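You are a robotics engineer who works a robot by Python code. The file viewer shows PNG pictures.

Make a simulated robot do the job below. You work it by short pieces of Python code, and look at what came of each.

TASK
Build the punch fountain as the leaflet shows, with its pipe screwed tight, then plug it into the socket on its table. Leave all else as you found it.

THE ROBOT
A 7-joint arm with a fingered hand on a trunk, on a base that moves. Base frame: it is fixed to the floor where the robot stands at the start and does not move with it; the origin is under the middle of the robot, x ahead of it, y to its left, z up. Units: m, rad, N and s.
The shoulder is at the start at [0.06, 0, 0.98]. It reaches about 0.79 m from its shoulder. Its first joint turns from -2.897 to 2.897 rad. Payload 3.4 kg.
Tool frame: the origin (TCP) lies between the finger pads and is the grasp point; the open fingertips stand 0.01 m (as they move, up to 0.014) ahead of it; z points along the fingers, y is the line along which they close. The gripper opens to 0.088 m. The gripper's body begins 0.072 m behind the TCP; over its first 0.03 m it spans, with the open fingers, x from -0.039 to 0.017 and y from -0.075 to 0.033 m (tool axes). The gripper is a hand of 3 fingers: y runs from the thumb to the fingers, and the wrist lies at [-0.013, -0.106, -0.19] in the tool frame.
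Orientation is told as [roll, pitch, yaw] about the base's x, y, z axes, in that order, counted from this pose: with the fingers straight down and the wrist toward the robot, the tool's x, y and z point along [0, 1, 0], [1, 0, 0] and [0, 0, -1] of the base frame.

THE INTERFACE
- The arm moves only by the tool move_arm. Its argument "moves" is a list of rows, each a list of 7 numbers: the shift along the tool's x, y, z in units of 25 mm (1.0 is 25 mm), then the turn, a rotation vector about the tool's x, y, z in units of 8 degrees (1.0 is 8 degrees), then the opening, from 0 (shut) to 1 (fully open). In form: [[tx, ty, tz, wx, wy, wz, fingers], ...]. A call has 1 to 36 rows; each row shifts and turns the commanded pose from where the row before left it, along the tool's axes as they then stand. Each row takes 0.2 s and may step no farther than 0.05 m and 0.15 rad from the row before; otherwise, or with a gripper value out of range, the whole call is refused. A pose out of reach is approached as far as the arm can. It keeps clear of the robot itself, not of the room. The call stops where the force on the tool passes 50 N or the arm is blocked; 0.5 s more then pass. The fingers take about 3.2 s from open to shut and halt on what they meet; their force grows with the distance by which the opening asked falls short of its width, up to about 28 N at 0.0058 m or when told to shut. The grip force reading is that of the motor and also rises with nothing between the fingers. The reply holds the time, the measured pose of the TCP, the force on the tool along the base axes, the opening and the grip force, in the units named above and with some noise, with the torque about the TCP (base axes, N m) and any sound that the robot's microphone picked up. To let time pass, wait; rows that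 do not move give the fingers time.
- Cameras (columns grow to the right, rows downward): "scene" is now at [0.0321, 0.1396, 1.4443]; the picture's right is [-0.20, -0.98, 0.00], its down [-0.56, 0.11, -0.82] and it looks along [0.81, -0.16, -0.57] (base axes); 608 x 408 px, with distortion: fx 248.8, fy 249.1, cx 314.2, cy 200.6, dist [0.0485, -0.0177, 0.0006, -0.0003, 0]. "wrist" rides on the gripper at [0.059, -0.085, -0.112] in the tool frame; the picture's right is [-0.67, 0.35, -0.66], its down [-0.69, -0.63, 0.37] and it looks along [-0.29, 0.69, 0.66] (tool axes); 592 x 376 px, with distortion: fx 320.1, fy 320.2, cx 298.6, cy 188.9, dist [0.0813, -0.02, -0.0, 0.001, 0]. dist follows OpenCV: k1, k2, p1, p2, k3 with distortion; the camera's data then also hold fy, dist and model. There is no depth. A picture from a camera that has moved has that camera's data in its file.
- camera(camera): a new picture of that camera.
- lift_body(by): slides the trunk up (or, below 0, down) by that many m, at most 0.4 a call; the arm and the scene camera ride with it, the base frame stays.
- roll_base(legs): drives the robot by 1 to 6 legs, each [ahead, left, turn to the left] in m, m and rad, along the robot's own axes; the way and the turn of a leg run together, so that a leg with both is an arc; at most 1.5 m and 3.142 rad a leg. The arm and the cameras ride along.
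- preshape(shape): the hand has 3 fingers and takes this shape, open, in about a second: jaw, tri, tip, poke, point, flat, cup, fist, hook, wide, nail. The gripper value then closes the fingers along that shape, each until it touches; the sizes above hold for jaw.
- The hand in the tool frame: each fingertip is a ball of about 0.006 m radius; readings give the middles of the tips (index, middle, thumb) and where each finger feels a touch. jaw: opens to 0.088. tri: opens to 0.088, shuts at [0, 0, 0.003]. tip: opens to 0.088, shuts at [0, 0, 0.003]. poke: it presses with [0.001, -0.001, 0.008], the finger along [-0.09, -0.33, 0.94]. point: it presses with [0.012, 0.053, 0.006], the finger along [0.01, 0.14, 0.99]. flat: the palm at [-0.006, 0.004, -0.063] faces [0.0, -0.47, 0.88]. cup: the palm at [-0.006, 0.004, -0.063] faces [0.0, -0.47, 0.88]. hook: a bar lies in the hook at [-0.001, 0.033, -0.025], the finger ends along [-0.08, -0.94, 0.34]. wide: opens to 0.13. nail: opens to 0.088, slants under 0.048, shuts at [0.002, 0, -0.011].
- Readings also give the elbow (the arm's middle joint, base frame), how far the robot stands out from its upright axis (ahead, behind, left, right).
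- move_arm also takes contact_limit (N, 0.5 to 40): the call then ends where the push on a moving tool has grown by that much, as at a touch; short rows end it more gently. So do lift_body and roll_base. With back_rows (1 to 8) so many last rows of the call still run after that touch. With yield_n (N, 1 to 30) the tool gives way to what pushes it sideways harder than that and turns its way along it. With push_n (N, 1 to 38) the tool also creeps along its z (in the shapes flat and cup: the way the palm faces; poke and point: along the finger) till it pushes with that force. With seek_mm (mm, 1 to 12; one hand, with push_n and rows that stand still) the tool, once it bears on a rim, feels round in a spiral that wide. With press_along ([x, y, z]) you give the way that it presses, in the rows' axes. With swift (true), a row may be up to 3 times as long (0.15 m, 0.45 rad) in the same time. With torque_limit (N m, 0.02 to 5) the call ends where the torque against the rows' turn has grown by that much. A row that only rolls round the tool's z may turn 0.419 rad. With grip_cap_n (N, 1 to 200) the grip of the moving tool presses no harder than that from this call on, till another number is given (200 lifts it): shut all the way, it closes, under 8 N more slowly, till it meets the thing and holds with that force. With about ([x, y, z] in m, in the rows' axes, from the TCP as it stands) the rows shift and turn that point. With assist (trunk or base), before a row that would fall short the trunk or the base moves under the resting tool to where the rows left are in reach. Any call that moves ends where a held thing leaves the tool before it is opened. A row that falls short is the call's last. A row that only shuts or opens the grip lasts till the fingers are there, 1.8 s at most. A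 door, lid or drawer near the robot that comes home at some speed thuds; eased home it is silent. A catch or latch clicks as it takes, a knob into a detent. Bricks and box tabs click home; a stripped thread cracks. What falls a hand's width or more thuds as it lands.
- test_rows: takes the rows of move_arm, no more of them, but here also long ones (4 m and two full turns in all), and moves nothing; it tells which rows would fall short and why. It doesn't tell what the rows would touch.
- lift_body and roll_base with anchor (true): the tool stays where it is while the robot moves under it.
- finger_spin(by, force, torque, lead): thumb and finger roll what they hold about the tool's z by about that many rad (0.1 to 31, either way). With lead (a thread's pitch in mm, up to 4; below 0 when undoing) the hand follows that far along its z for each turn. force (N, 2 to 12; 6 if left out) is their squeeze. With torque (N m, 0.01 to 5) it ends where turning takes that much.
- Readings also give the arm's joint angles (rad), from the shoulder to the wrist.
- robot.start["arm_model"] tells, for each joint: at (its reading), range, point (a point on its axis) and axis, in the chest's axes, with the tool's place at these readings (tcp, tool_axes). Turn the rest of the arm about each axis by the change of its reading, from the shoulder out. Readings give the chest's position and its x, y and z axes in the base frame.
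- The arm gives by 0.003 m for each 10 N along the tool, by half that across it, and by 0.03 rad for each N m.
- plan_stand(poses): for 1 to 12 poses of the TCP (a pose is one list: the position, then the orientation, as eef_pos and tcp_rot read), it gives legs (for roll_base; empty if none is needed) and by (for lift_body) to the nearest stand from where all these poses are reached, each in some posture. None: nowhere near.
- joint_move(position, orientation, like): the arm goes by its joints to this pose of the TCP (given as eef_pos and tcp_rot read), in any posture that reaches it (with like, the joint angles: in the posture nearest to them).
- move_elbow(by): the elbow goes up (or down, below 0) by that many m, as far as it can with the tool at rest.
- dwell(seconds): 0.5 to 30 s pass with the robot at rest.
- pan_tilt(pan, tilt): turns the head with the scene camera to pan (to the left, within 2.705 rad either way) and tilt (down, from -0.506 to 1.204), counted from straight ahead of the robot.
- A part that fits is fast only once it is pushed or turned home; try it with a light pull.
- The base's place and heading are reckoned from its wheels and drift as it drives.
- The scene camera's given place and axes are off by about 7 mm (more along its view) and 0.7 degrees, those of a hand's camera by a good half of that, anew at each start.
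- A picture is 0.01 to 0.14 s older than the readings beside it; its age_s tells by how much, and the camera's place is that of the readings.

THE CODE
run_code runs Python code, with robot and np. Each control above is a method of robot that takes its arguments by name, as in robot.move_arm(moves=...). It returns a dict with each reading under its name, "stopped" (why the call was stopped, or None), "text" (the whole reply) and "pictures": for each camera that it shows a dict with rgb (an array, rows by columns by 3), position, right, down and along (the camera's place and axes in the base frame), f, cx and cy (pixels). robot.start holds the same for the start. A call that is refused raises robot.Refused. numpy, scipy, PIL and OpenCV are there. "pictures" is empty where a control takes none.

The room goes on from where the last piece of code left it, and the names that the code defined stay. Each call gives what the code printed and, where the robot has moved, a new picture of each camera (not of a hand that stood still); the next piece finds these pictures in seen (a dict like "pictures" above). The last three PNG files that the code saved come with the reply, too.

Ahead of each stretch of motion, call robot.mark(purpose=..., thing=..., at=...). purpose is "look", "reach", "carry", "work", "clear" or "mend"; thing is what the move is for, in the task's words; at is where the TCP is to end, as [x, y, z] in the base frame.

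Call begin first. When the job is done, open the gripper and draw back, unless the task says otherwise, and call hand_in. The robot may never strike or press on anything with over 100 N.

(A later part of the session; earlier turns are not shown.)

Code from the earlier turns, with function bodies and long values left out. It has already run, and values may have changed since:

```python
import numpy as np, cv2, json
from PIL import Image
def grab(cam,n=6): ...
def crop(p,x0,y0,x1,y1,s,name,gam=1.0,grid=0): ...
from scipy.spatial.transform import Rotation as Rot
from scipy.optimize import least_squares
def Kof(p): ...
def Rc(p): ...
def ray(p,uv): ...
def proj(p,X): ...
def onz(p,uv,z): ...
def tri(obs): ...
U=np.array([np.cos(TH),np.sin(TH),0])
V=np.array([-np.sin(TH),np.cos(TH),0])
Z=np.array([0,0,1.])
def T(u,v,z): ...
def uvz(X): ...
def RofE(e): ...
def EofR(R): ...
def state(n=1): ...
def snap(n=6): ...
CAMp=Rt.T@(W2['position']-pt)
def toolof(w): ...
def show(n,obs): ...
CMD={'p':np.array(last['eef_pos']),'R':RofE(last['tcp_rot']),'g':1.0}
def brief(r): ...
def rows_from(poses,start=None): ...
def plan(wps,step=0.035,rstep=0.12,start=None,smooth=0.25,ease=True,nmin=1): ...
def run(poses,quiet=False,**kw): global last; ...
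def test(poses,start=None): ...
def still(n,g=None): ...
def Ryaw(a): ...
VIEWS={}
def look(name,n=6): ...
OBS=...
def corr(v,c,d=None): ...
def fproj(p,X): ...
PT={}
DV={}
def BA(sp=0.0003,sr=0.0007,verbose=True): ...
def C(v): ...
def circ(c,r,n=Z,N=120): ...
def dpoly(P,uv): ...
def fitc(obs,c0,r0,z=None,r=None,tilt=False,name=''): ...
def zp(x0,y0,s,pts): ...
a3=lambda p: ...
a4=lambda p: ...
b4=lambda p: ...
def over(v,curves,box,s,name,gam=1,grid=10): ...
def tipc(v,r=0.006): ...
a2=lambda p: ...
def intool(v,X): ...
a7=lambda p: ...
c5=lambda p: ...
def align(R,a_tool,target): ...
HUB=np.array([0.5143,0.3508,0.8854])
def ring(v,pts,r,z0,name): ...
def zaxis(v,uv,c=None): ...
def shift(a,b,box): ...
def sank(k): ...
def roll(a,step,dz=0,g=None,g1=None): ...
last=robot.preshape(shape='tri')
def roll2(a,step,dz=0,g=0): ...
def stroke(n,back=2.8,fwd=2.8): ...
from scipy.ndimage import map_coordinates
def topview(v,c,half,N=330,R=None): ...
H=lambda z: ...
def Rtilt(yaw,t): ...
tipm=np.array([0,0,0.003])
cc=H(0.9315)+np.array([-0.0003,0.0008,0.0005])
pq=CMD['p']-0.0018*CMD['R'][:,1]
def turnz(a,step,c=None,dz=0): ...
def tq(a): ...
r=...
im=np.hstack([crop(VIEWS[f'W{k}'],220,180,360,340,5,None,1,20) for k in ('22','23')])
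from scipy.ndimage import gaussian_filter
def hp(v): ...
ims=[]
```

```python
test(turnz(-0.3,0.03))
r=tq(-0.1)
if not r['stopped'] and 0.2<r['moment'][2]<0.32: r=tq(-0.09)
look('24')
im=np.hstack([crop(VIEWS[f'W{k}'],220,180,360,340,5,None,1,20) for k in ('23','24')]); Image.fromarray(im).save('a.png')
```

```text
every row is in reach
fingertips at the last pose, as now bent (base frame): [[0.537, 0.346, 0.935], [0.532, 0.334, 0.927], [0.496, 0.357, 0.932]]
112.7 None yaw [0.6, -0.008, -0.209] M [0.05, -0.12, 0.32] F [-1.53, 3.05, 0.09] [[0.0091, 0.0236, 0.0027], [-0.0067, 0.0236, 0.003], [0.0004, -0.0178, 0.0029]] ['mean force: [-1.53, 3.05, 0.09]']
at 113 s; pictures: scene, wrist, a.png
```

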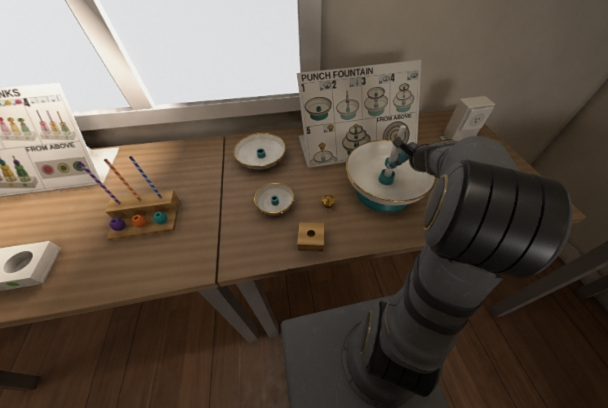

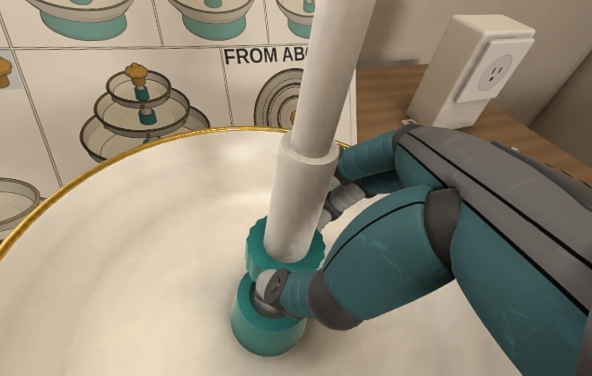

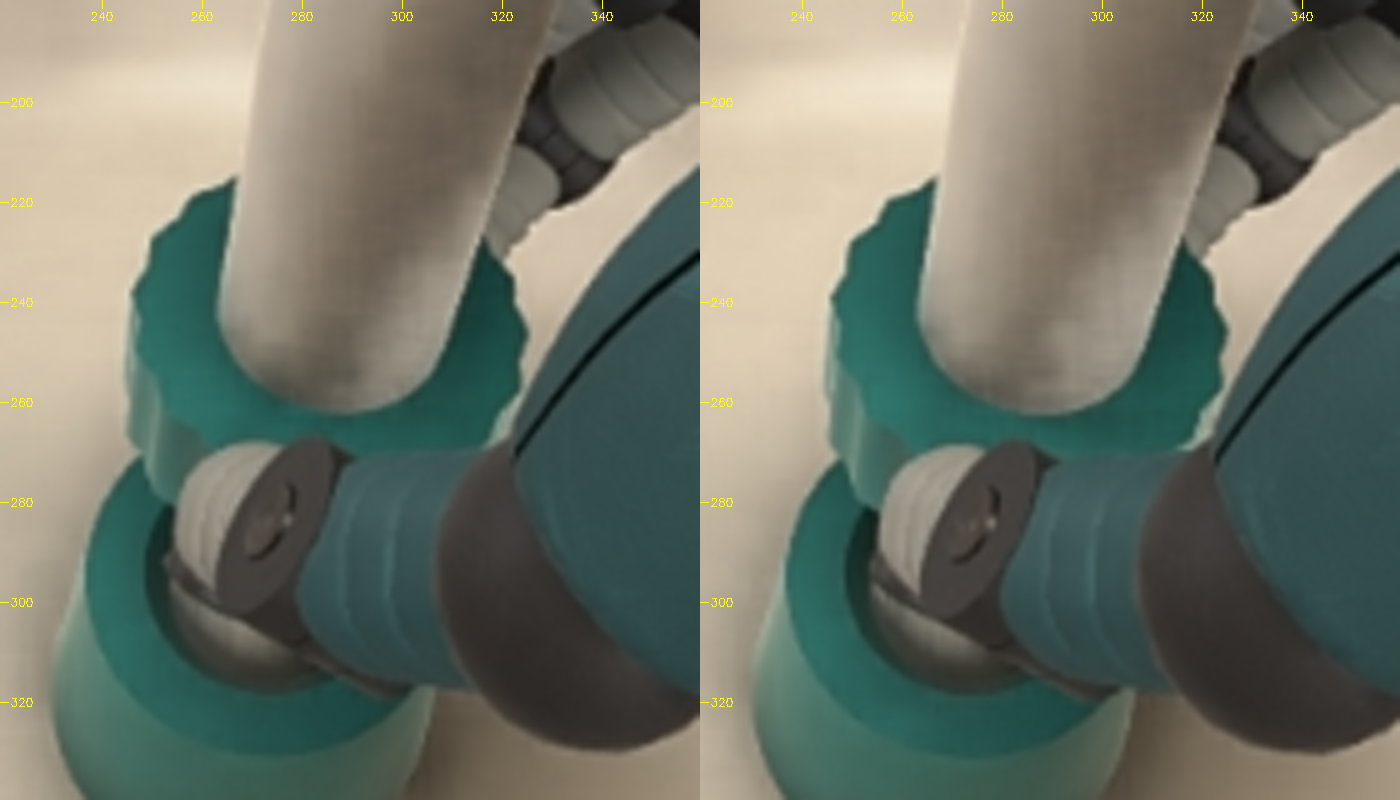

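```python
r=tq(-0.08)
look('25')
print(r['text'])
# plan the large bowl's grasp
OBS['hubL']['W13']=(292.3,75.3)
crop(VIEWS['W13'],90,0,350,140,5,'a.png',1,10)
crop(VIEWS['W24'],400,5,550,140,8,'b.png',1,10)
```

```text
114.5 None yaw [0.601, -0.013, -0.295] M [0.01, -0.21, 0.4] F [-0.97, 1.22, 0.08] [[0.0089, 0.0239, 0.0041], [-0.0067, 0.0236, 0.003], [0.001, -0.0184, 0.0022]] ['mean force: [-0.97, 1.22, 0.08]']
t: 114.5
eef_pos: [0.5116, 0.3487, 0.9331]
tcp_rot: [0.601, -0.013, -0.295]
contact_force: [-1.4, 1.6, 1.5]
mean force: [-0.97, 1.22, 0.08]
moment: [0.01, -0.21, 0.4]
opening: 0.0264
gripper_force: 24.0
shape: tri
fingertips: [[0.0089, 0.0239, 0.0041], [-0.0067, 0.0236, 0.003], [0.001, -0.0184, 0.0022]]
touch: [[0.0072, 0.0211, 0.0054], [-0.0063, 0.0206, 0.0046], [0.0013, -0.0147, 0.0025]]
joint angles: [0.518, 0.082, -0.054, 2.115, 1.134, 0.243, -0.471]
elbow: [0.1034, 0.2529, 1.235]
joints allow a turn about the tool's z of: [0.0, 0.0]
trunk travel left (down, up): [-0.452, 0.138]
robot x, y, heading: [-0.0014, 0.2112, 0.624]
stands out: [0.525, 0.261, 0.27, 0.276]
chest position: [0.0011, 0.2136, 0.9789]
chest axes: [[0.8109, 0.5852, 0.0005], [-0.5852, 0.8109, -0.0006], [-0.0008, 0.0002, 1.0]]
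head pan, tilt: [-0.201, 0.901]
at 115 s; pictures: scene, wrist, a.png, b.png
```

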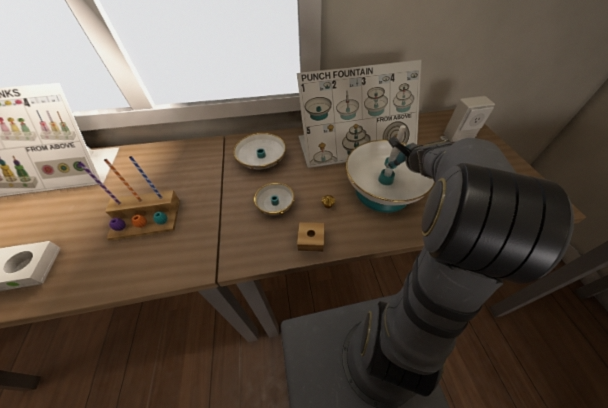

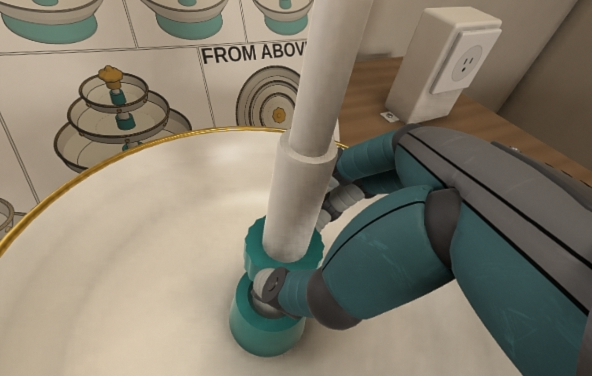

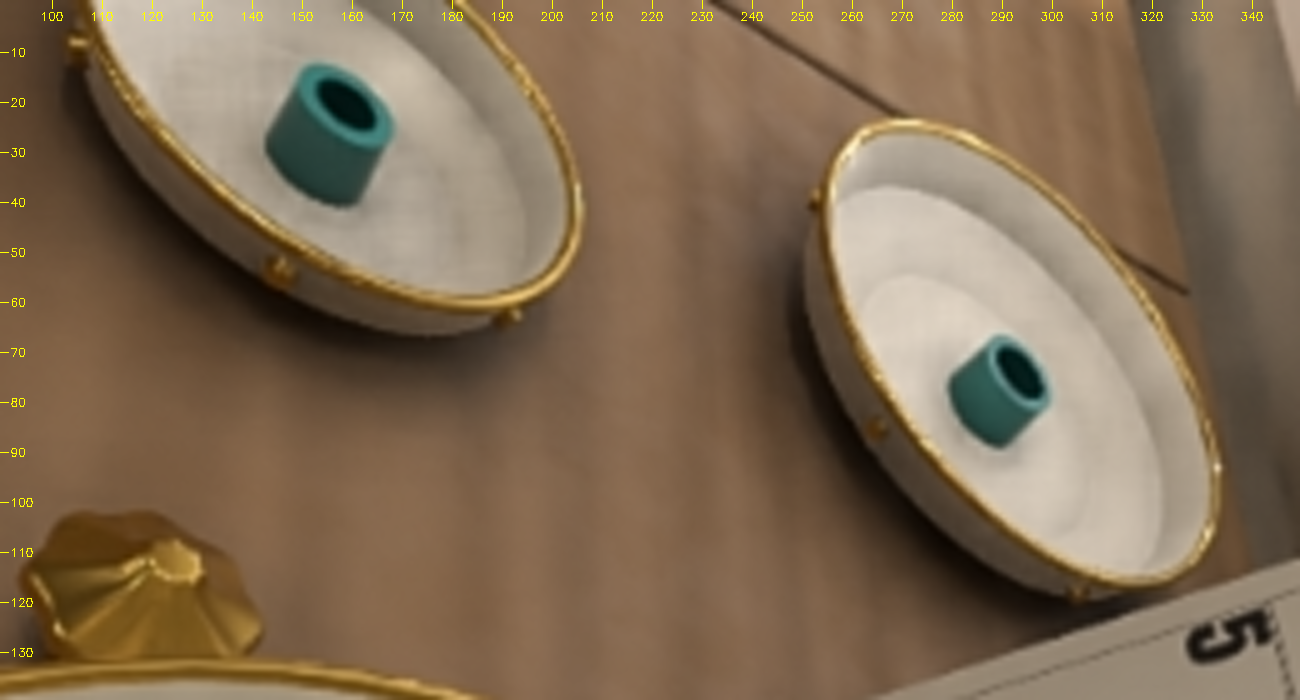

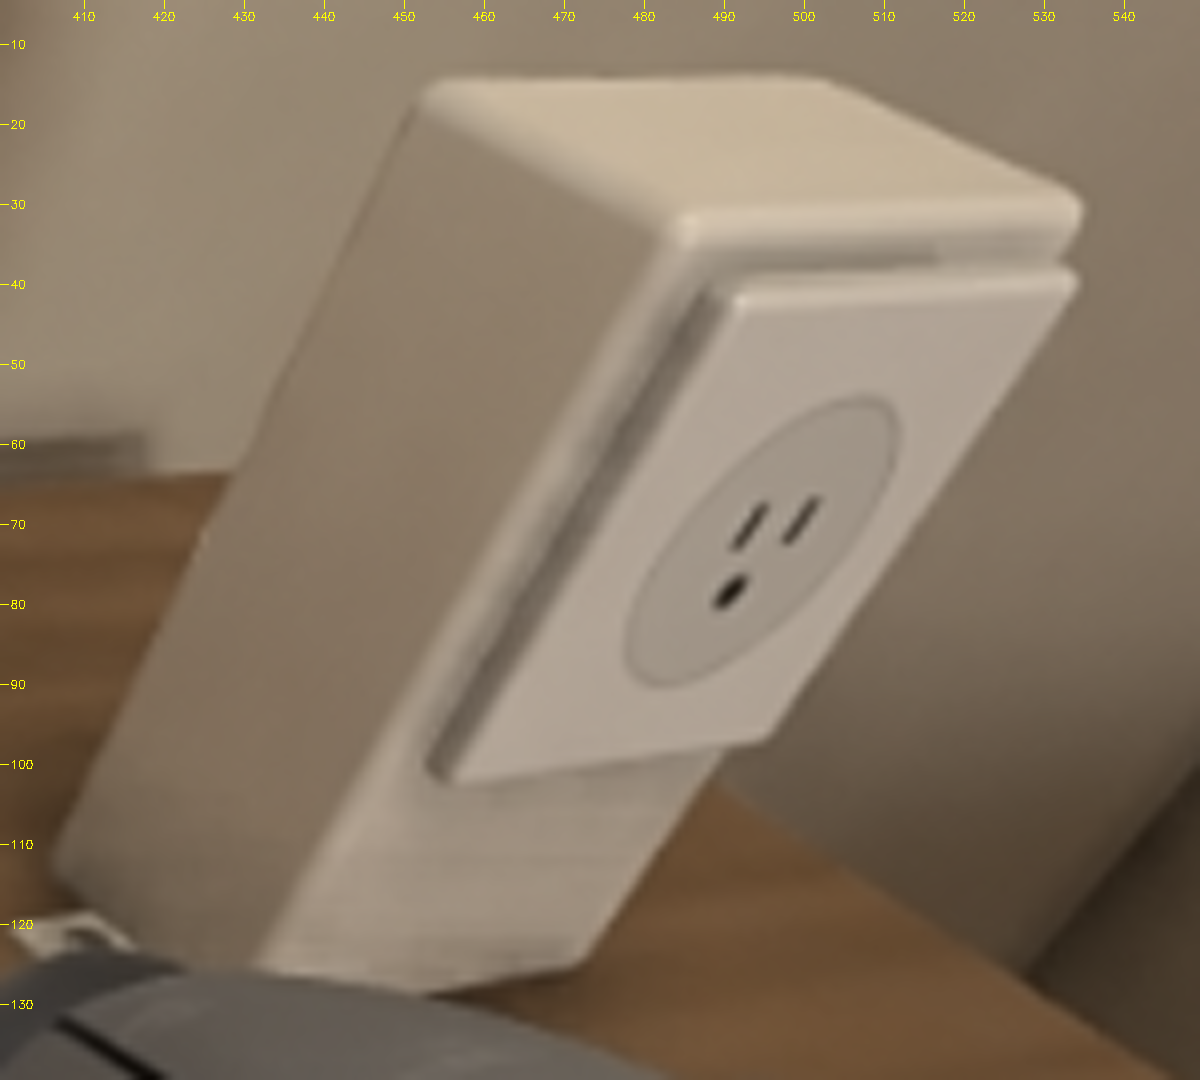

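```python
OBS['hubL']['W13']=(293.4,74.2);OBS['hubS']['W13']=(158.8,20.3);OBS['gold']['W13']=(124.9,112.2);OBS['spoutL']['W13']=(265,85.2)
BA(sp=0.001,sr=0.002,verbose=False)
for k in ['hub','hubL','hubS','gold','leafBL','standFLb']: print(k,PT[k],uvz(PT[k]))
AM=robot.start['arm_model']
def FK(q,r=None):
    r=r or last; Cp=np.array(r['chest position']);CR=np.array(r['chest axes']).T
    R=np.eye(3);t=np.zeros(3);pts=[];axs=[]
    for i in range(7):
        p=np.array(AM['point'][i]);a=np.array(AM['axis'][i]);a/=np.linalg.norm(a)
        pts.append(Cp+CR@(R@p+t));axs.append(CR@R@a)
        Q=Rot.from_rotvec(a*(q[i]-AM['at'][i])).as_matrix(); t=t+R@(p-Q@p);R=R@Q
    return Cp+CR@(R@np.array(AM['tcp'])+t),CR@R@np.array(AM['tool_axes']).T,np.array(pts),np.array(axs)
RG=np.array(AM['range'])
def IK(p,R,q,r=None):
    q=np.array(q,float)
    for it in range(60):
        P,Rr,pts,axs=FK(q,r); e=np.r_[p-P,0.2*Rot.from_matrix(R@Rr.T).as_rotvec()]
        if np.linalg.norm(e)<1e-4: break
        J=np.vstack([np.cross(axs,P-pts).T,0.2*axs.T]); dq=J.T@np.linalg.solve(J@J.T+1e-4*np.eye(6),e)
        q=np.clip(q+dq*min(1,0.2/abs(dq).max()),RG[:,0],RG[:,1])
    return q,np.linalg.norm(e),pts
def sim(poses,every=3,q=None,r=None):
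    q=last['joint angles'] if q is None else q
    for i,(p,R,g) in enumerate(poses):
        q,e,pts=IK(p,R,q,r)
        if i%every==0 or i==len(poses)-1: print(i,uvz(p).round(3),q.round(2),round(e,4),'elb',uvz(pts[3]).round(2),'wr',uvz(pts[5]).round(2))
    return q
RL=Rtilt(-0.55,0.7); gL=np.r_[PT['hubL'][:2],0.817]-RL@tipm
zt_=CMD['R'][:,2]
path=plan([(CMD['p']-0.13*zt_,Rtilt(-0.7,0.6),0.65),(T(0.56,0.10,1.07),Rtilt(-0.4,0.6),0.65),(T(0.72,0.30,0.98),Rtilt(-0.4,0.65),0.62),(gL-0.06*RL[:,2],RL,0.6)],start=dict(CMD,g=0.65))
sim(path+[(gL,RL,0.6)]); test(path+[(gL,RL,0.6)])
```

```text
cost 16.966584411985096 W [ 0.0014 -0.0019 -0.0013  0.0002  0.0009  0.0012] [0.0007 0.0007 0.0015 0.0034 0.0035 0.0029] 
S [-0.0016  0.0002 -0.0072  0.0076  0.0088  0.0085]
W3 0 [0.2755 0.5696]
W3 2 [-3.6409  0.1156]
S2 2 [-0.8784  0.1919]
S2 0 [0.6235 0.7767]
W5 0 [ 0.9136 -0.6996]
W5 2 [ 0.3174 -0.2284]
hub [0.5138 0.3512 0.8857] [ 0.6223 -0.0021  0.8857]
hubL [0.5083 0.8084 0.8249] [0.8771 0.3775 0.8249]
hubS [0.3301 0.6505 0.827 ] [0.6408 0.3486 0.827 ]
gold [0.3897 0.4946 0.8412] [0.6015 0.1864 0.8412]
leafBL [0.5205 0.623  0.8019] [0.782  0.2179 0.8019]
standFLb [0.2084 0.5117 0.8035] [0.4618 0.3033 0.8035]
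0 [ 0.611 -0.009  0.947] [ 0.52  0.04 -0.08  2.11  1.03  0.31 -0.39] 0.0 elb [0.22 0.15 1.24] wr [ 0.45 -0.    1.1 ]
3 [ 0.572 -0.027  1.022] [ 0.6  -0.07 -0.18  1.97  0.82  0.69 -0.35] 0.0 elb [0.19 0.16 1.24] wr [ 0.41 -0.05  1.17]
6 [0.56  0.038 1.057] [ 0.57 -0.19 -0.13  1.98  0.76  0.84 -0.32] 0.0 elb [0.17 0.18 1.24] wr [ 0.41 -0.01  1.21]
9 [0.584 0.126 1.055] [ 0.47 -0.24  0.02  2.03  0.75  0.76 -0.22] 0.0 elb [0.16 0.19 1.24] wr [0.44 0.06 1.2 ]
12 [0.641 0.201 1.025] [ 0.38 -0.09  0.2   1.99  0.71  0.52 -0.03] 0.0 elb [0.2  0.18 1.24] wr [0.5  0.13 1.17]
15 [0.701 0.272 0.99 ] [0.23 0.17 0.3  1.84 0.38 0.3  0.37] 0.0 elb [0.26 0.17 1.23] wr [0.55 0.2  1.13]
18 [0.769 0.315 0.939] [-0.07  0.48  0.08  1.58  0.13  0.19  0.72] 0.0 elb [0.33 0.19 1.19] wr [0.62 0.25 1.08]
21 [0.844 0.339 0.876] [-0.25  0.87 -0.11  1.17  0.14  0.2   0.9 ] 0.0001 elb [0.4  0.23 1.12] wr [0.69 0.28 1.01]
23 [0.876 0.376 0.819] [-0.33  1.19 -0.23  0.8   0.16  0.26  1.03] 0.0 elb [0.42 0.26 1.05] wr [0.72 0.32 0.96]
every row is in reach
fingertips at the last pose, as now bent (base frame): [[0.534, 0.816, 0.822], [0.536, 0.804, 0.813], [0.494, 0.807, 0.819]]
at 115 s; pictures: scene, wrist
```

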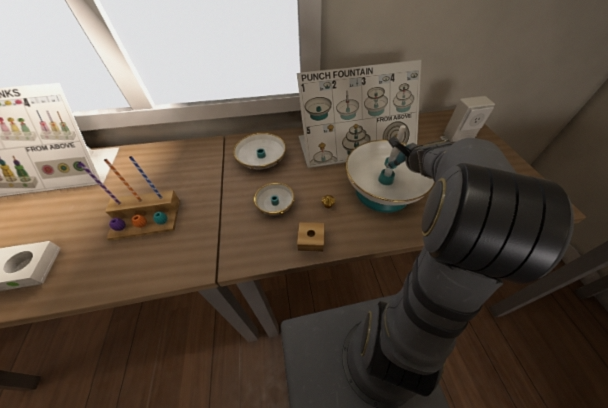

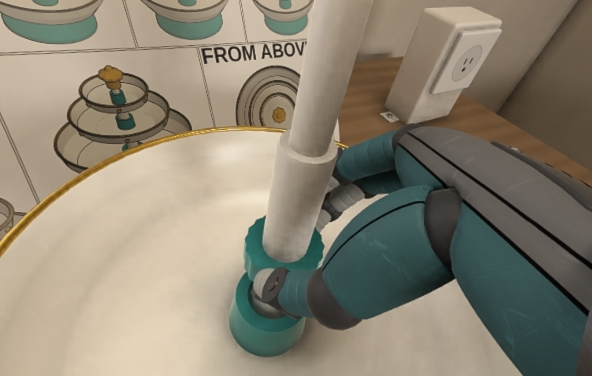

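```python
def hand_spheres(g):
    w=0.006+0.044*g; L=[]
    def seg(a,b,r0,r1,n=4):
        for t in np.linspace(0,1,n): L.append([*(np.array(a)*(1-t)+np.array(b)*t),r0*(1-t)+r1*t])
    for x in (0.007,-0.009):
        seg((x,w,0.003),(x*1.3,0.02+0.035*g,-0.035),0.007,0.009); seg((x*1.3,0.02+0.035*g,-0.035),(x*1.4,0.02,-0.07),0.009,0.012)
    seg((0,-w,0.002),(0,-0.025-0.02*g,-0.04),0.007,0.012); seg((0,-0.025-0.02*g,-0.04),(0,-0.035,-0.08),0.012,0.02)
    seg((-0.01,0.008,-0.085),(-0.012,-0.06,-0.125),0.028,0.035); seg((-0.012,-0.06,-0.125),(-0.013,-0.106,-0.19),0.04,0.05)
    seg((0.059,-0.085,-0.112),(0.02,-0.08,-0.14),0.025,0.015)
    return np.array(L)
def dcyl(X,c,r,z0,z1):
    d=np.linalg.norm(X[:,:2]-c[:2],axis=1)-r; h=np.maximum(z0-X[:,2],X[:,2]-z1)
    return np.where((d<0)&(h<0),np.maximum(d,h),np.hypot(np.maximum(d,0),np.maximum(h,0)))
def dbox(X,lo,hi):
    Y=np.c_[X@U,X@V,X[:,2]]; q=np.maximum(np.array(lo)-Y,Y-np.array(hi)); return np.linalg.norm(np.maximum(q,0),axis=1)+np.minimum(q.max(1),0)
def dleaf(X):
    Y=np.c_[X@U-0.782,X@V,X[:,2]-0.802]; a=np.array([0.149,0,0.263]);Ln=np.linalg.norm(a);a/=Ln
    s=np.clip(Y@a,0,Ln); return np.linalg.norm(Y-s[:,None]*a-np.outer(np.clip(Y[:,1],-0.2,0.22),[0,1,0]),axis=1)
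OBST={'pipe':lambda X:dcyl(X,HUB,0.0105,0.88,1.053),'basin':lambda X:dcyl(X,HUB,0.13,0.8,0.914),'leaf':dleaf,'table':lambda X:X[:,2]-0.802}
def clear(poses,skip=0):
    out={}
    for k,f in OBST.items():
        ds=[]
        for p,R,g in poses[skip:]:
            S=hand_spheres(g); ds.append((f(p+S[:,:3]@R.T)-S[:,3]).min())
        out[k]=(round(float(min(ds)),3),int(np.argmin(ds))+skip)
    print(out); return out
RL=Rtilt(-0.55,0.6); gL=np.r_[PT['hubL'][:2],0.817]-RL@tipm
path=plan([(CMD['p']-0.07*zt_-0.025*U,Rtilt(-0.85,0.6),0.7),(T(0.50,0.0,1.04),Rtilt(-0.6,0.6),0.7),(T(0.54,0.14,1.04),Rtilt(-0.3,0.6),0.65),(T(0.72,0.30,0.97),Rtilt(-0.4,0.6),0.62),(gL-0.06*RL[:,2],RL,0.58)],start=dict(CMD,g=0.7))
c=clear(path); clear(path,4); sim(path+[(gL,RL,0.6)],4); t=test(path+[(gL,RL,0.6)])
if c['pipe'][0]>0.008 and t['text'].startswith('every'):
    robot.mark(purpose="clear", thing="pipe", at=list(CMD['p']))
    run(still(1,0.7),quiet=True)
    robot.mark(purpose="reach", thing="large bowl", at=list(gL))
    run(path)
    S26,W26=look('26'); print(W26['tcp'],EofR(W26['R']))
    over('W26',[circ(PT['hubL'],0.015),circ(np.r_[PT['hubL'][:2],0.805],0.015),circ(np.r_[PT['hubL'][:2],0.834],0.0915)],(100,150,400,376),4,'a.png')
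```

```text
{'pipe': (0.015, 0), 'basin': (0.016, 0), 'leaf': (0.049, 22), 'table': (0.052, 22)}
{'pipe': (0.056, 4), 'basin': (0.099, 4), 'leaf': (0.049, 22), 'table': (0.052, 22)}
0 [ 0.608 -0.008  0.945] [ 0.52  0.03 -0.08  2.13  1.04  0.29 -0.39] 0.0 elb [0.22 0.15 1.24] wr [0.45 0.   1.09]
4 [ 0.517 -0.002  1.027] [ 0.63 -0.26 -0.22  2.14  0.8   0.79 -0.42] 0.0 elb [0.15 0.19 1.24] wr [ 0.36 -0.03  1.18]
8 [0.534 0.113 1.039] [ 0.5  -0.36 -0.07  2.19  0.8   0.85 -0.4 ] 0.0 elb [0.13 0.2  1.24] wr [0.39 0.04 1.19]
12 [0.618 0.209 1.01 ] [ 0.39 -0.15  0.21  2.09  0.79  0.53 -0.16] 0.0001 elb [0.18 0.18 1.24] wr [0.48 0.13 1.16]
16 [0.715 0.292 0.97 ] [0.12 0.25 0.25 1.77 0.11 0.28 0.63] 0.0001 elb [0.28 0.18 1.22] wr [0.57 0.22 1.12]
20 [0.819 0.334 0.898] [-0.23  0.75 -0.06  1.26 -0.09  0.29  1.02] 0.0 elb [0.38 0.23 1.15] wr [0.67 0.28 1.05]
23 [0.876 0.376 0.819] [-0.31  1.24 -0.16  0.65 -0.09  0.43  1.17] 0.0001 elb [0.43 0.26 1.03] wr [0.72 0.33 0.97]
every row is in reach
fingertips at the last pose, as now bent (base frame): [[0.535, 0.817, 0.821], [0.536, 0.803, 0.813], [0.494, 0.807, 0.819]]
t 122.4 stopped None pos [0.5144, 0.7736, 0.8704] uvz [0.8624 0.3454 0.8704] rot [0.603, 0.0, 0.047] F [-0.6, -0.2, 0.4] M [0.01, 0.04, 0.04] open 0.0508 gf 0.1
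    fingertips: [[0.0072, 0.0319, 0.0038], [-0.0061, 0.0318, 0.0029], [0.0004, -0.0324, 0.0027]]
    joint angles: [-0.29, 1.014, -0.176, 0.904, 0.012, 0.389, 1.04]
    elbow: [0.2015, 0.4353, 1.0892]
    joints allow a turn about the tool's z of: [0.349, -1.396]
    err mm [4.193  0.7241 1.4039] rot [ 0.003   0.0001 -0.006 ]
[0.5148 0.7717 0.8685] [0.6051 0.0021 0.0432]
at 122 s; pictures: scene, wrist, a.png
```

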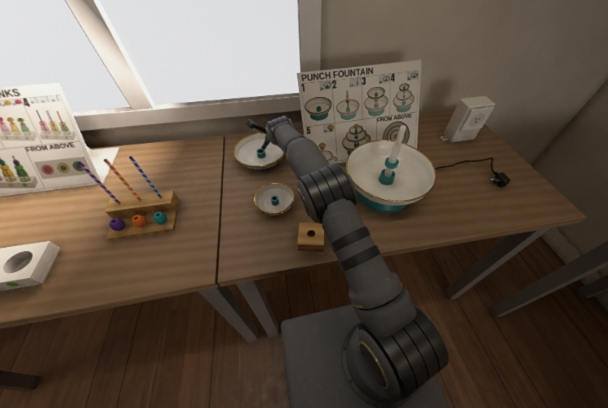

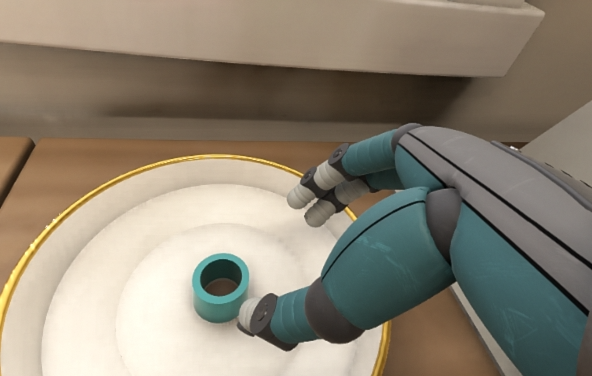

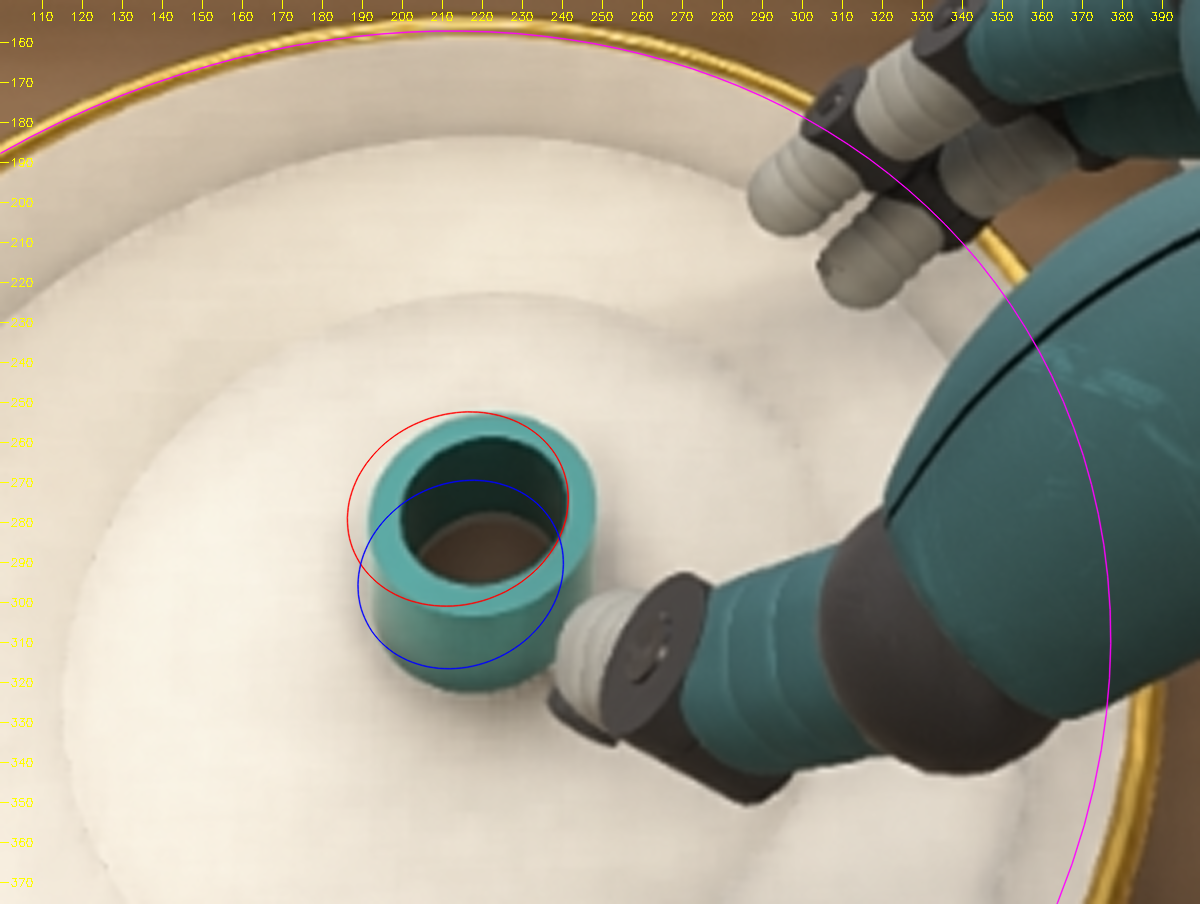

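```python
a26=lambda p:zp(100,150,4,p)
def edgefit(v,c,r,n=Z,ang=None,w=4,mode='teal',sign=0):
    # edge points near a projected circle
    im=VIEWS[v]['rgb']; g={'teal':(im[...,1]-im[...,0]),'lum':im.mean(-1),'gold':im[...,0]-im[...,2]}[mode]
    P=fproj(C(v),circ(c,r,n,72))[:-1]; t=np.roll(P,-1,0)-np.roll(P,1,0); nn=np.c_[t[:,1],-t[:,0]]; nn/=np.linalg.norm(nn,axis=1)[:,None]
    cc=fproj(C(v),c)[0]; nn*=np.sign(((P-cc)*nn).sum(1))[:,None]; s=np.arange(-w,w+.01,0.1); out=[]
    for p,d in zip(P,nn):
        a=np.degrees(np.arctan2(-(p-cc)[1],(p-cc)[0]))%360
        if ang is not None and not any((a-lo)%360<=(hi-lo)%360 for lo,hi in ang): continue
        if not(w<p[0]<g.shape[1]-w-1 and w<p[1]<g.shape[0]-w-1): continue
        pr=gaussian_filter(map_coordinates(g,[p[1]+s*d[1],p[0]+s*d[0]],order=1),5)
        if mode=='gold': k=pr-pr.min()-0.4*np.ptp(pr); k=np.maximum(k,0); out.append(p+d*(k@s)/k.sum()); continue
        gr=np.gradient(pr); gr=abs(gr) if sign==0 else sign*gr; out.append(p+d*s[gr.argmax()])
    return out
OBS['hubL']['W26']=(220.3,276)
BA(sp=0.001,sr=0.002,verbose=False); print(PT['hubL'],DV['W26']*1000)
c=PT['hubL']
co,ro,_=fitc({'W26':edgefit('W26',c,0.0152,ang=[(0,180)])+edgefit('W26',c,0.0152,ang=[(230,320)],mode='lum',sign=-1)},c,0.015,z=c[2],name='outer')
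ci,ri,_=fitc({'W26':edgefit('W26',c,0.0112,mode='lum',sign=1,w=3)},c,0.011,z=c[2],name='inner')
fitc({'W26':a26([(385,655),(420,683),(470,692),(520,682),(550,662)])},c-0.022*Z,ro,r=ro,name='foot')
print(zaxis('W26',a26([(470,692)])[0],c=co-ro*np.array([np.cos(-0.2),np.sin(-0.2),0])))
fitc({'W26':edgefit('W26',c+0.009*Z,0.092,ang=[(60,200),(325,345)],mode='gold',w=8),'W13':edgefit('W13',c+0.009*Z,0.092,mode='gold',w=3),'W5':edgefit('W5',c+0.009*Z,0.092,mode='gold',w=3)},c,0.09,name='rim')
over('W26',[circ(co,ro),circ(co-0.0225*Z,ro),circ(ci,ri),circ(ci-0.024*Z,ri)],(170,230,270,340),8,'a.png')
```

```text
cost 18.257650143803737 W [ 0.0011 -0.0022 -0.0011 -0.0019  0.0025  0.0017] [0.0006 0.0007 0.0015 0.0032 0.003  0.0028] 
S [-0.0025 -0.     -0.006   0.0077  0.011   0.0096]
W3 0 [0.3207 0.3992]
W3 2 [-3.3628  0.3206]
S2 2 [-0.8687  0.1471]
S2 0 [0.5277 0.7263]
W5 0 [ 0.999  -0.8127]
W5 2 [ 0.5386 -0.1286]
[0.5086 0.806  0.8256] [-0.3615  0.7536  0.053   0.496   0.2265  0.2955]
outer c [0.5084 0.8055 0.8256] uvz [0.8755 0.3751 0.8256] r 0.01552 n [0. 0. 1.] rms 0.1
inner c [0.5085 0.8055 0.8256] uvz [0.8756 0.375  0.8256] r 0.01141 n [0. 0. 1.] rms 0.1
foot c [0.5025 0.8022 0.8177] uvz [0.8688 0.3757 0.8177] r 0.01552 n [0. 0. 1.] rms 0.13
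(np.float64(0.85), np.float64(52.2))
rim c [0.5081 0.8053 0.8372] uvz [0.8751 0.3751 0.8372] r 0.09149 n [0. 0. 1.] rms 0.49
at 122 s; pictures: a.png
```

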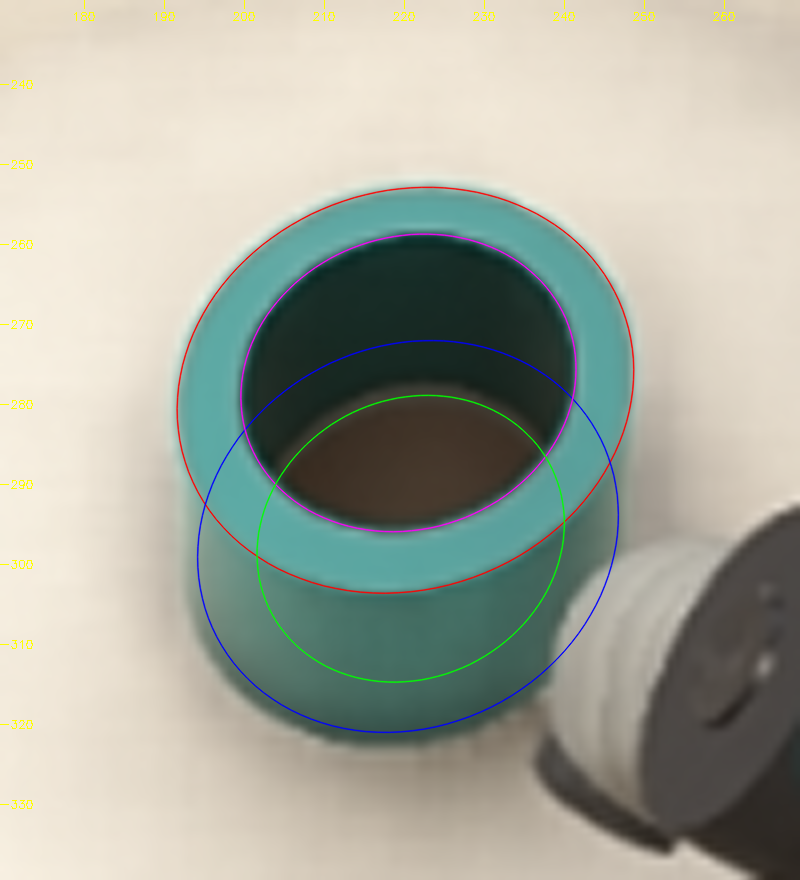

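```python
def vpose(v):
    w=VIEWS[v]; d=DV.get(v,np.zeros(6)); R=Rot.from_rotvec(d[3:]).as_matrix()@w['R']; return w['position']+d[:3]-R@CAMp,R
def sync(v): CMD['p'],CMD['R']=vpose(v)
sync('W26'); HL=co.copy()
gL=np.r_[HL[:2],0.8168]-RL@(tipm+[0,0.001,0])
robot.mark(purpose="reach", thing="large bowl", at=list(gL))
run(plan([(gL+0.02*Z-0.005*RL[:,2],RL,0.55),(gL,RL,0.52)],step=0.018),contact_limit=4)
S27,W27=look('27'); print(W27['tcp'],EofR(W27['R']))
print([W27['R'].T@(np.r_[HL[:2],0.8168]-W27['tcp'])])
over('W27',[circ(HL,ro),circ(HL-0.021*Z,ro+0.001)]+tipc('W27'),(200,170,370,340),5,'a.png')
```

```text
t 125.4 stopped None pos [0.5073, 0.803, 0.821] uvz [0.8732 0.3737 0.821 ] rot [0.595, -0.002, 0.057] F [0.8, -0.1, -0.8] M [0.0, -0.01, 0.01] open 0.0451 gf 0.1
    fingertips: [[0.0071, 0.0291, 0.0026], [-0.0063, 0.0294, 0.0039], [0.0001, -0.0292, 0.0026]]
    joint angles: [-0.332, 1.216, -0.222, 0.691, 0.005, 0.41, 1.115]
    elbow: [0.2017, 0.4536, 1.0409]
    joints allow a turn about the tool's z of: [0.175, -1.047]
    err mm [-0.2023 -0.7108  1.724 ] rot [-0.0049 -0.0023  0.004 ]
[0.5077 0.8028 0.8222] [ 0.5959 -0.0011  0.054 ]
[array([-0.0009,  0.0008,  0.0059])]
at 125 s; pictures: scene, wrist, a.png
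```

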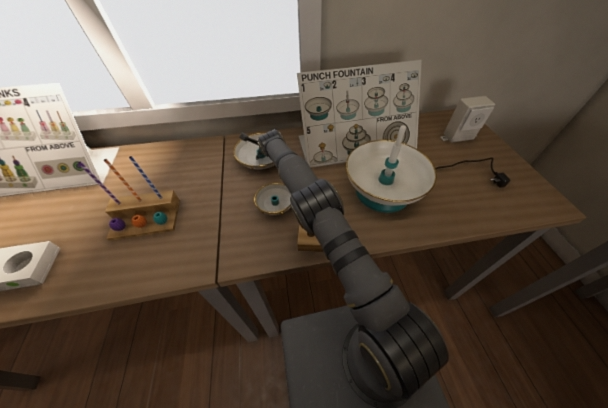

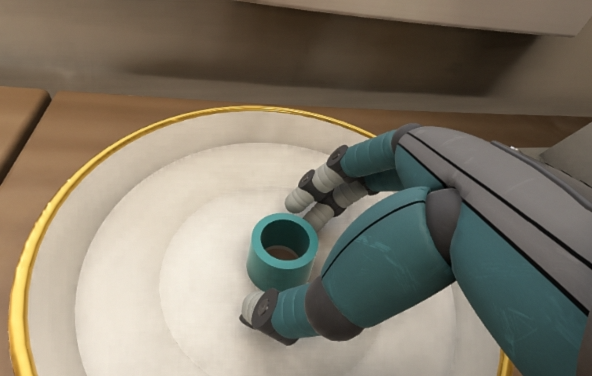

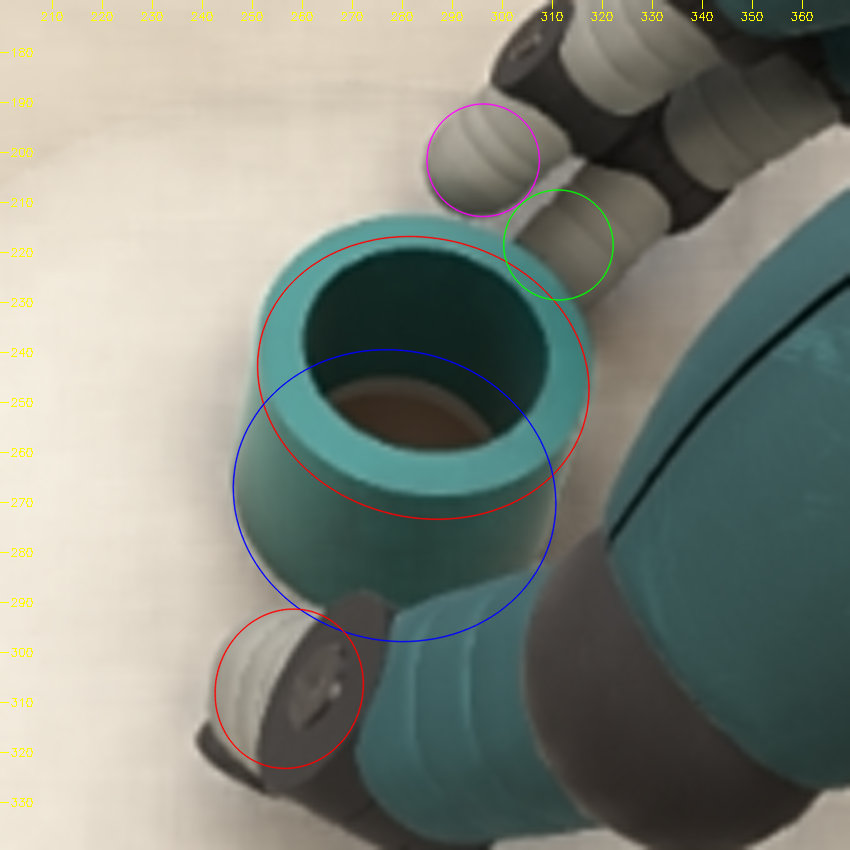

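```python
def fitobj(v,c0,n0,parts,it=2,fixn=False,pr=True):
    # parts: (dz,r,kwargs)
    c,n=np.array(c0),np.array(n0)/np.linalg.norm(n0)
    for k in range(it):
        E=[np.array(edgefit(v,c+dz*n,r,n,**dict(kw,w=kw.get('w',4)*(1.6 if k==0 else 1)))) for dz,r,kw in parts]; cv=C(v)
        def un(x):
            m=n0 if fixn else np.r_[x[3:5],1]; return x[:3],m/np.linalg.norm(m)
        def res(x):
            cc,m=un(x); return np.concatenate([dpoly(fproj(cv,circ(cc+dz*m,r,m,240)),e) for (dz,r,kw),e in zip(parts,E)]+[1e-3*x[3:]])
        s=least_squares(res,np.r_[c,n[:2]/n[2]],x_scale=0.001,loss='cauchy',f_scale=0.5); c,n=un(s.x)
    p,R=vpose(v)
    if pr: print(v,'c',c,uvz(c),'n(uvz)',uvz(n),'tool',R.T@(c-p),R.T@n,'med',np.median(abs(s.fun)).round(2))
    return c,n,R.T@(c-p),R.T@n
PL=[(0,ri,dict(mode='lum',sign=1,w=3)),(0,ro,dict(mode='teal',sign=-1,ang=[(80,190)],w=3)),(0.0116,0.0915,dict(mode='gold',ang=[(60,215)],w=12))]
c27=onz(C('W27'),(284.7,239.3),HL[2])
fitobj('W26',HL,Z,[PL[0],PL[1],(0.0116,0.0915,dict(mode='gold',ang=[(65,200),(325,345)],w=10))])
cb,nb,ct,nt=fitobj('W27',c27,Z,PL)
fitobj('W27',c27,Z,PL,fixn=True)
over('W27',[circ(cb+dz*nb,r,nb) for dz,r,_ in PL],(0,80,592,376),2,'a.png',grid=50)
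```

```text
W26 c [0.5084 0.8054 0.8259] [0.8755 0.375  0.8259] n(uvz) [0.0074 0.0005 1.    ] tool [ 0.0029 -0.0045  0.0539] [ 0.5729  0.0036 -0.8196] med 0.09
W27 c [0.5092 0.806  0.8278] [0.8765 0.3751 0.8278] n(uvz) [0.0098 0.003  0.9999] tool [ 0.0057  0.0017 -0.0029] [ 0.5676  0.0079 -0.8233] med 0.1
W27 c [0.5095 0.8061 0.8273] [0.8768 0.375  0.8273] n(uvz) [0. 0. 1.] tool [ 0.0055  0.002  -0.0024] [ 0.5612  0.0011 -0.8276] med 0.11
at 125 s; pictures: a.png
```

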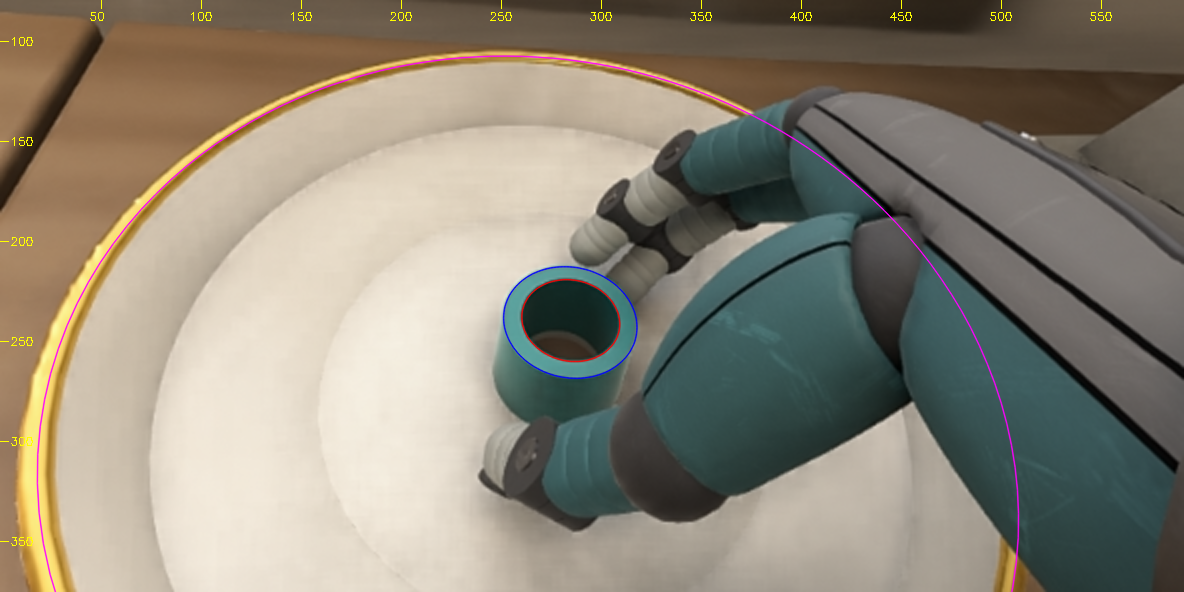

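```python
tang=np.cross(Z,RL[:,1]); pq=CMD['p']-0.0015*Z+0.001*tang
run([(pq,RL,0.45)]+[(pq,RL,0)]*3,grip_cap_n=14)
look('28'); fitobj('W28',cb,Z,PL)
if last['opening']>0.02:
    robot.mark(purpose="carry", thing="large bowl", at=list(H(0.955)))
    run(plan([(pq+0.03*Z,None,0),(pq+0.10*Z-0.04*U,None,0)],step=0.02))
    look('29'); p,R=vpose('W29'); cb,nb,ct,nt=fitobj('W29',p+R@ct,R@nt,PL)
```

```text
t 127.2 stopped None pos [0.5077, 0.8033, 0.8185] uvz [0.8737 0.3737 0.8185] rot [0.595, -0.002, 0.057] F [0.3, -0.2, -0.3] M [0.0, 0.01, -0.01] open 0.0241 gf 13.8
    mean force: [-0.36, 0.01, 0.08]
    fingertips: [[0.0085, 0.0178, 0.0048], [-0.0067, 0.0179, 0.0028], [-0.0002, -0.0193, 0.0024]]
    touch: [[0.0066, 0.0132, 0.0035], [-0.0064, 0.0152, 0.0042], [-0.0001, -0.0159, 0.002]]
    joint angles: [-0.333, 1.225, -0.223, 0.682, 0.005, 0.41, 1.119]
    elbow: [0.2034, 0.4563, 1.0365]
    joints allow a turn about the tool's z of: [0.175, -1.047]
    err mm [ 0.2506 -1.4094  0.724 ] rot [-0.0049 -0.0023  0.004 ]
W28 c [0.5066 0.8058 0.8265] [0.8743 0.3764 0.8265] n(uvz) [0.0089 0.0021 1.    ] tool [ 0.006  -0.0004 -0.0052] [ 0.5672  0.0072 -0.8235] med 0.08
t 129.1 stopped None pos [0.4735, 0.7822, 0.917] uvz [0.8336 0.3757 0.917 ] rot [0.595, -0.002, 0.057] F [0.5, 0.5, -1.8] M [0.02, -0.03, -0.04] open 0.0248 gf 14.5
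    fingertips: [[0.0073, 0.0182, 0.003], [-0.0067, 0.0179, 0.0028], [0.0014, -0.0181, 0.002]]
    touch: [[0.0054, 0.0151, 0.0037], [-0.007, 0.015, 0.004], [0.0001, -0.0151, 0.0025]]
    joint angles: [-0.408, 0.853, -0.25, 1.03, -0.01, 0.44, 1.107]
    elbow: [0.1691, 0.4294, 1.128]
    joints allow a turn about the tool's z of: [0.524, -1.571]
    err mm [-1.0038  0.1752 -0.776 ] rot [-0.0049 -0.0023  0.004 ]
W29 c [0.474  0.7847 0.9259] [0.8355 0.3775 0.9259] n(uvz) [ 0.0032 -0.0431  0.9991] tool [ 0.0057 -0.0002 -0.0057] [ 0.533   0.0253 -0.8457] med 0.1
at 129 s; pictures: scene, wrist
```

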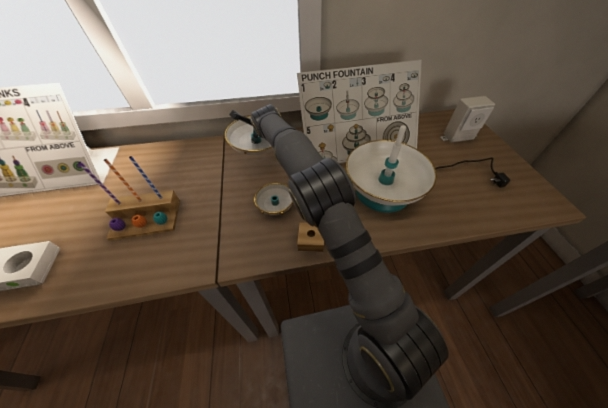

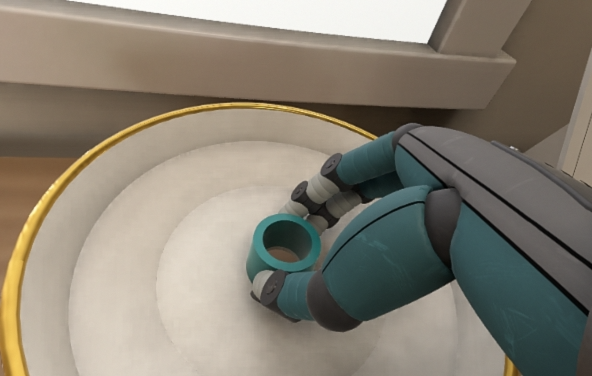

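```python
Rb=align(Rtilt(-0.6,0.6),nt,Z)
tp=H(1.09)-Rb@ct
path=plan([(T(0.71,0.33,1.03),None,0),(T(0.635,0.17,1.105),Rb,0),(tp+0.015*Z+0.02*V,Rb,0),(tp,Rb,0)],step=0.028,smooth=0.6)
clear(path)
print(min(dleaf(circ(p+R@ct+0.01*Z,0.098)).min() for p,R,g in path),[ (round(float(np.linalg.norm((p-HUB)[:2])),3),round(float((p+R@ct)[2]-0.025),3)) for p,R,g in path[-12:]])
t=test(path+[(tp-0.13*Z,Rb,0)])
run(path)
look('30'); p,R=vpose('W30'); cb,nb,ct,nt=fitobj('W30',p+R@ct,R@nt,PL); print(uvz(cb-HUB),p,EofR(R))
over('S30',[circ(cb+0.0116*nb,0.0915,nb),circ(cb,ri,nb),[HUB,H(1.09)]],(330,60,470,220),6,'a.png',0.7)
```

```text
{'pipe': (0.015, 20), 'basin': (0.154, 20), 'leaf': (0.097, 0), 'table': (0.11, 0)}
0.05897081061302841 [(0.267, 1.046), (0.242, 1.057), (0.218, 1.068), (0.194, 1.078), (0.169, 1.085), (0.143, 1.086), (0.116, 1.085), (0.089, 1.084), (0.061, 1.082), (0.035, 1.08), (0.009, 1.073), (0.002, 1.065)]
every row is in reach
fingertips at the last pose, as now bent (base frame): [[0.534, 0.357, 0.957], [0.534, 0.345, 0.949], [0.497, 0.351, 0.954]]
t 134.4 stopped None pos [0.5162, 0.3505, 1.0869] uvz [ 0.6239 -0.0041  1.0869] rot [0.56, -0.026, 0.005] F [0.2, -0.6, -1.4] M [0.0, -0.04, -0.01] open 0.024 gf 14.4
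    fingertips: [[0.0073, 0.0182, 0.003], [-0.0067, 0.0179, 0.0028], [0.0014, -0.0181, 0.002]]
    touch: [[0.0058, 0.015, 0.0028], [-0.0055, 0.0147, 0.0045], [0.0003, -0.0149, 0.0022]]
    joint angles: [-0.253, 0.075, -0.956, 1.637, 0.738, 0.864, -0.195]
    elbow: [0.0948, 0.2632, 1.239]
    joints allow a turn about the tool's z of: [1.571, -1.92]
    err mm [1.5097 1.5208 4.7795] rot [-0.0024 -0.0007  0.0015]
W30 c [0.5159 0.3507 1.093 ] [ 0.6238 -0.0037  1.093 ] n(uvz) [0.0071 0.0053 1.    ] tool [ 0.0059 -0.0003 -0.0057] [ 0.5399  0.028  -0.8413] med 0.11
[ 0.0013 -0.001   0.2076] [0.5165 0.3488 1.085 ] [ 0.5622 -0.0252  0.0034]
at 134 s; pictures: scene, wrist, a.png
```

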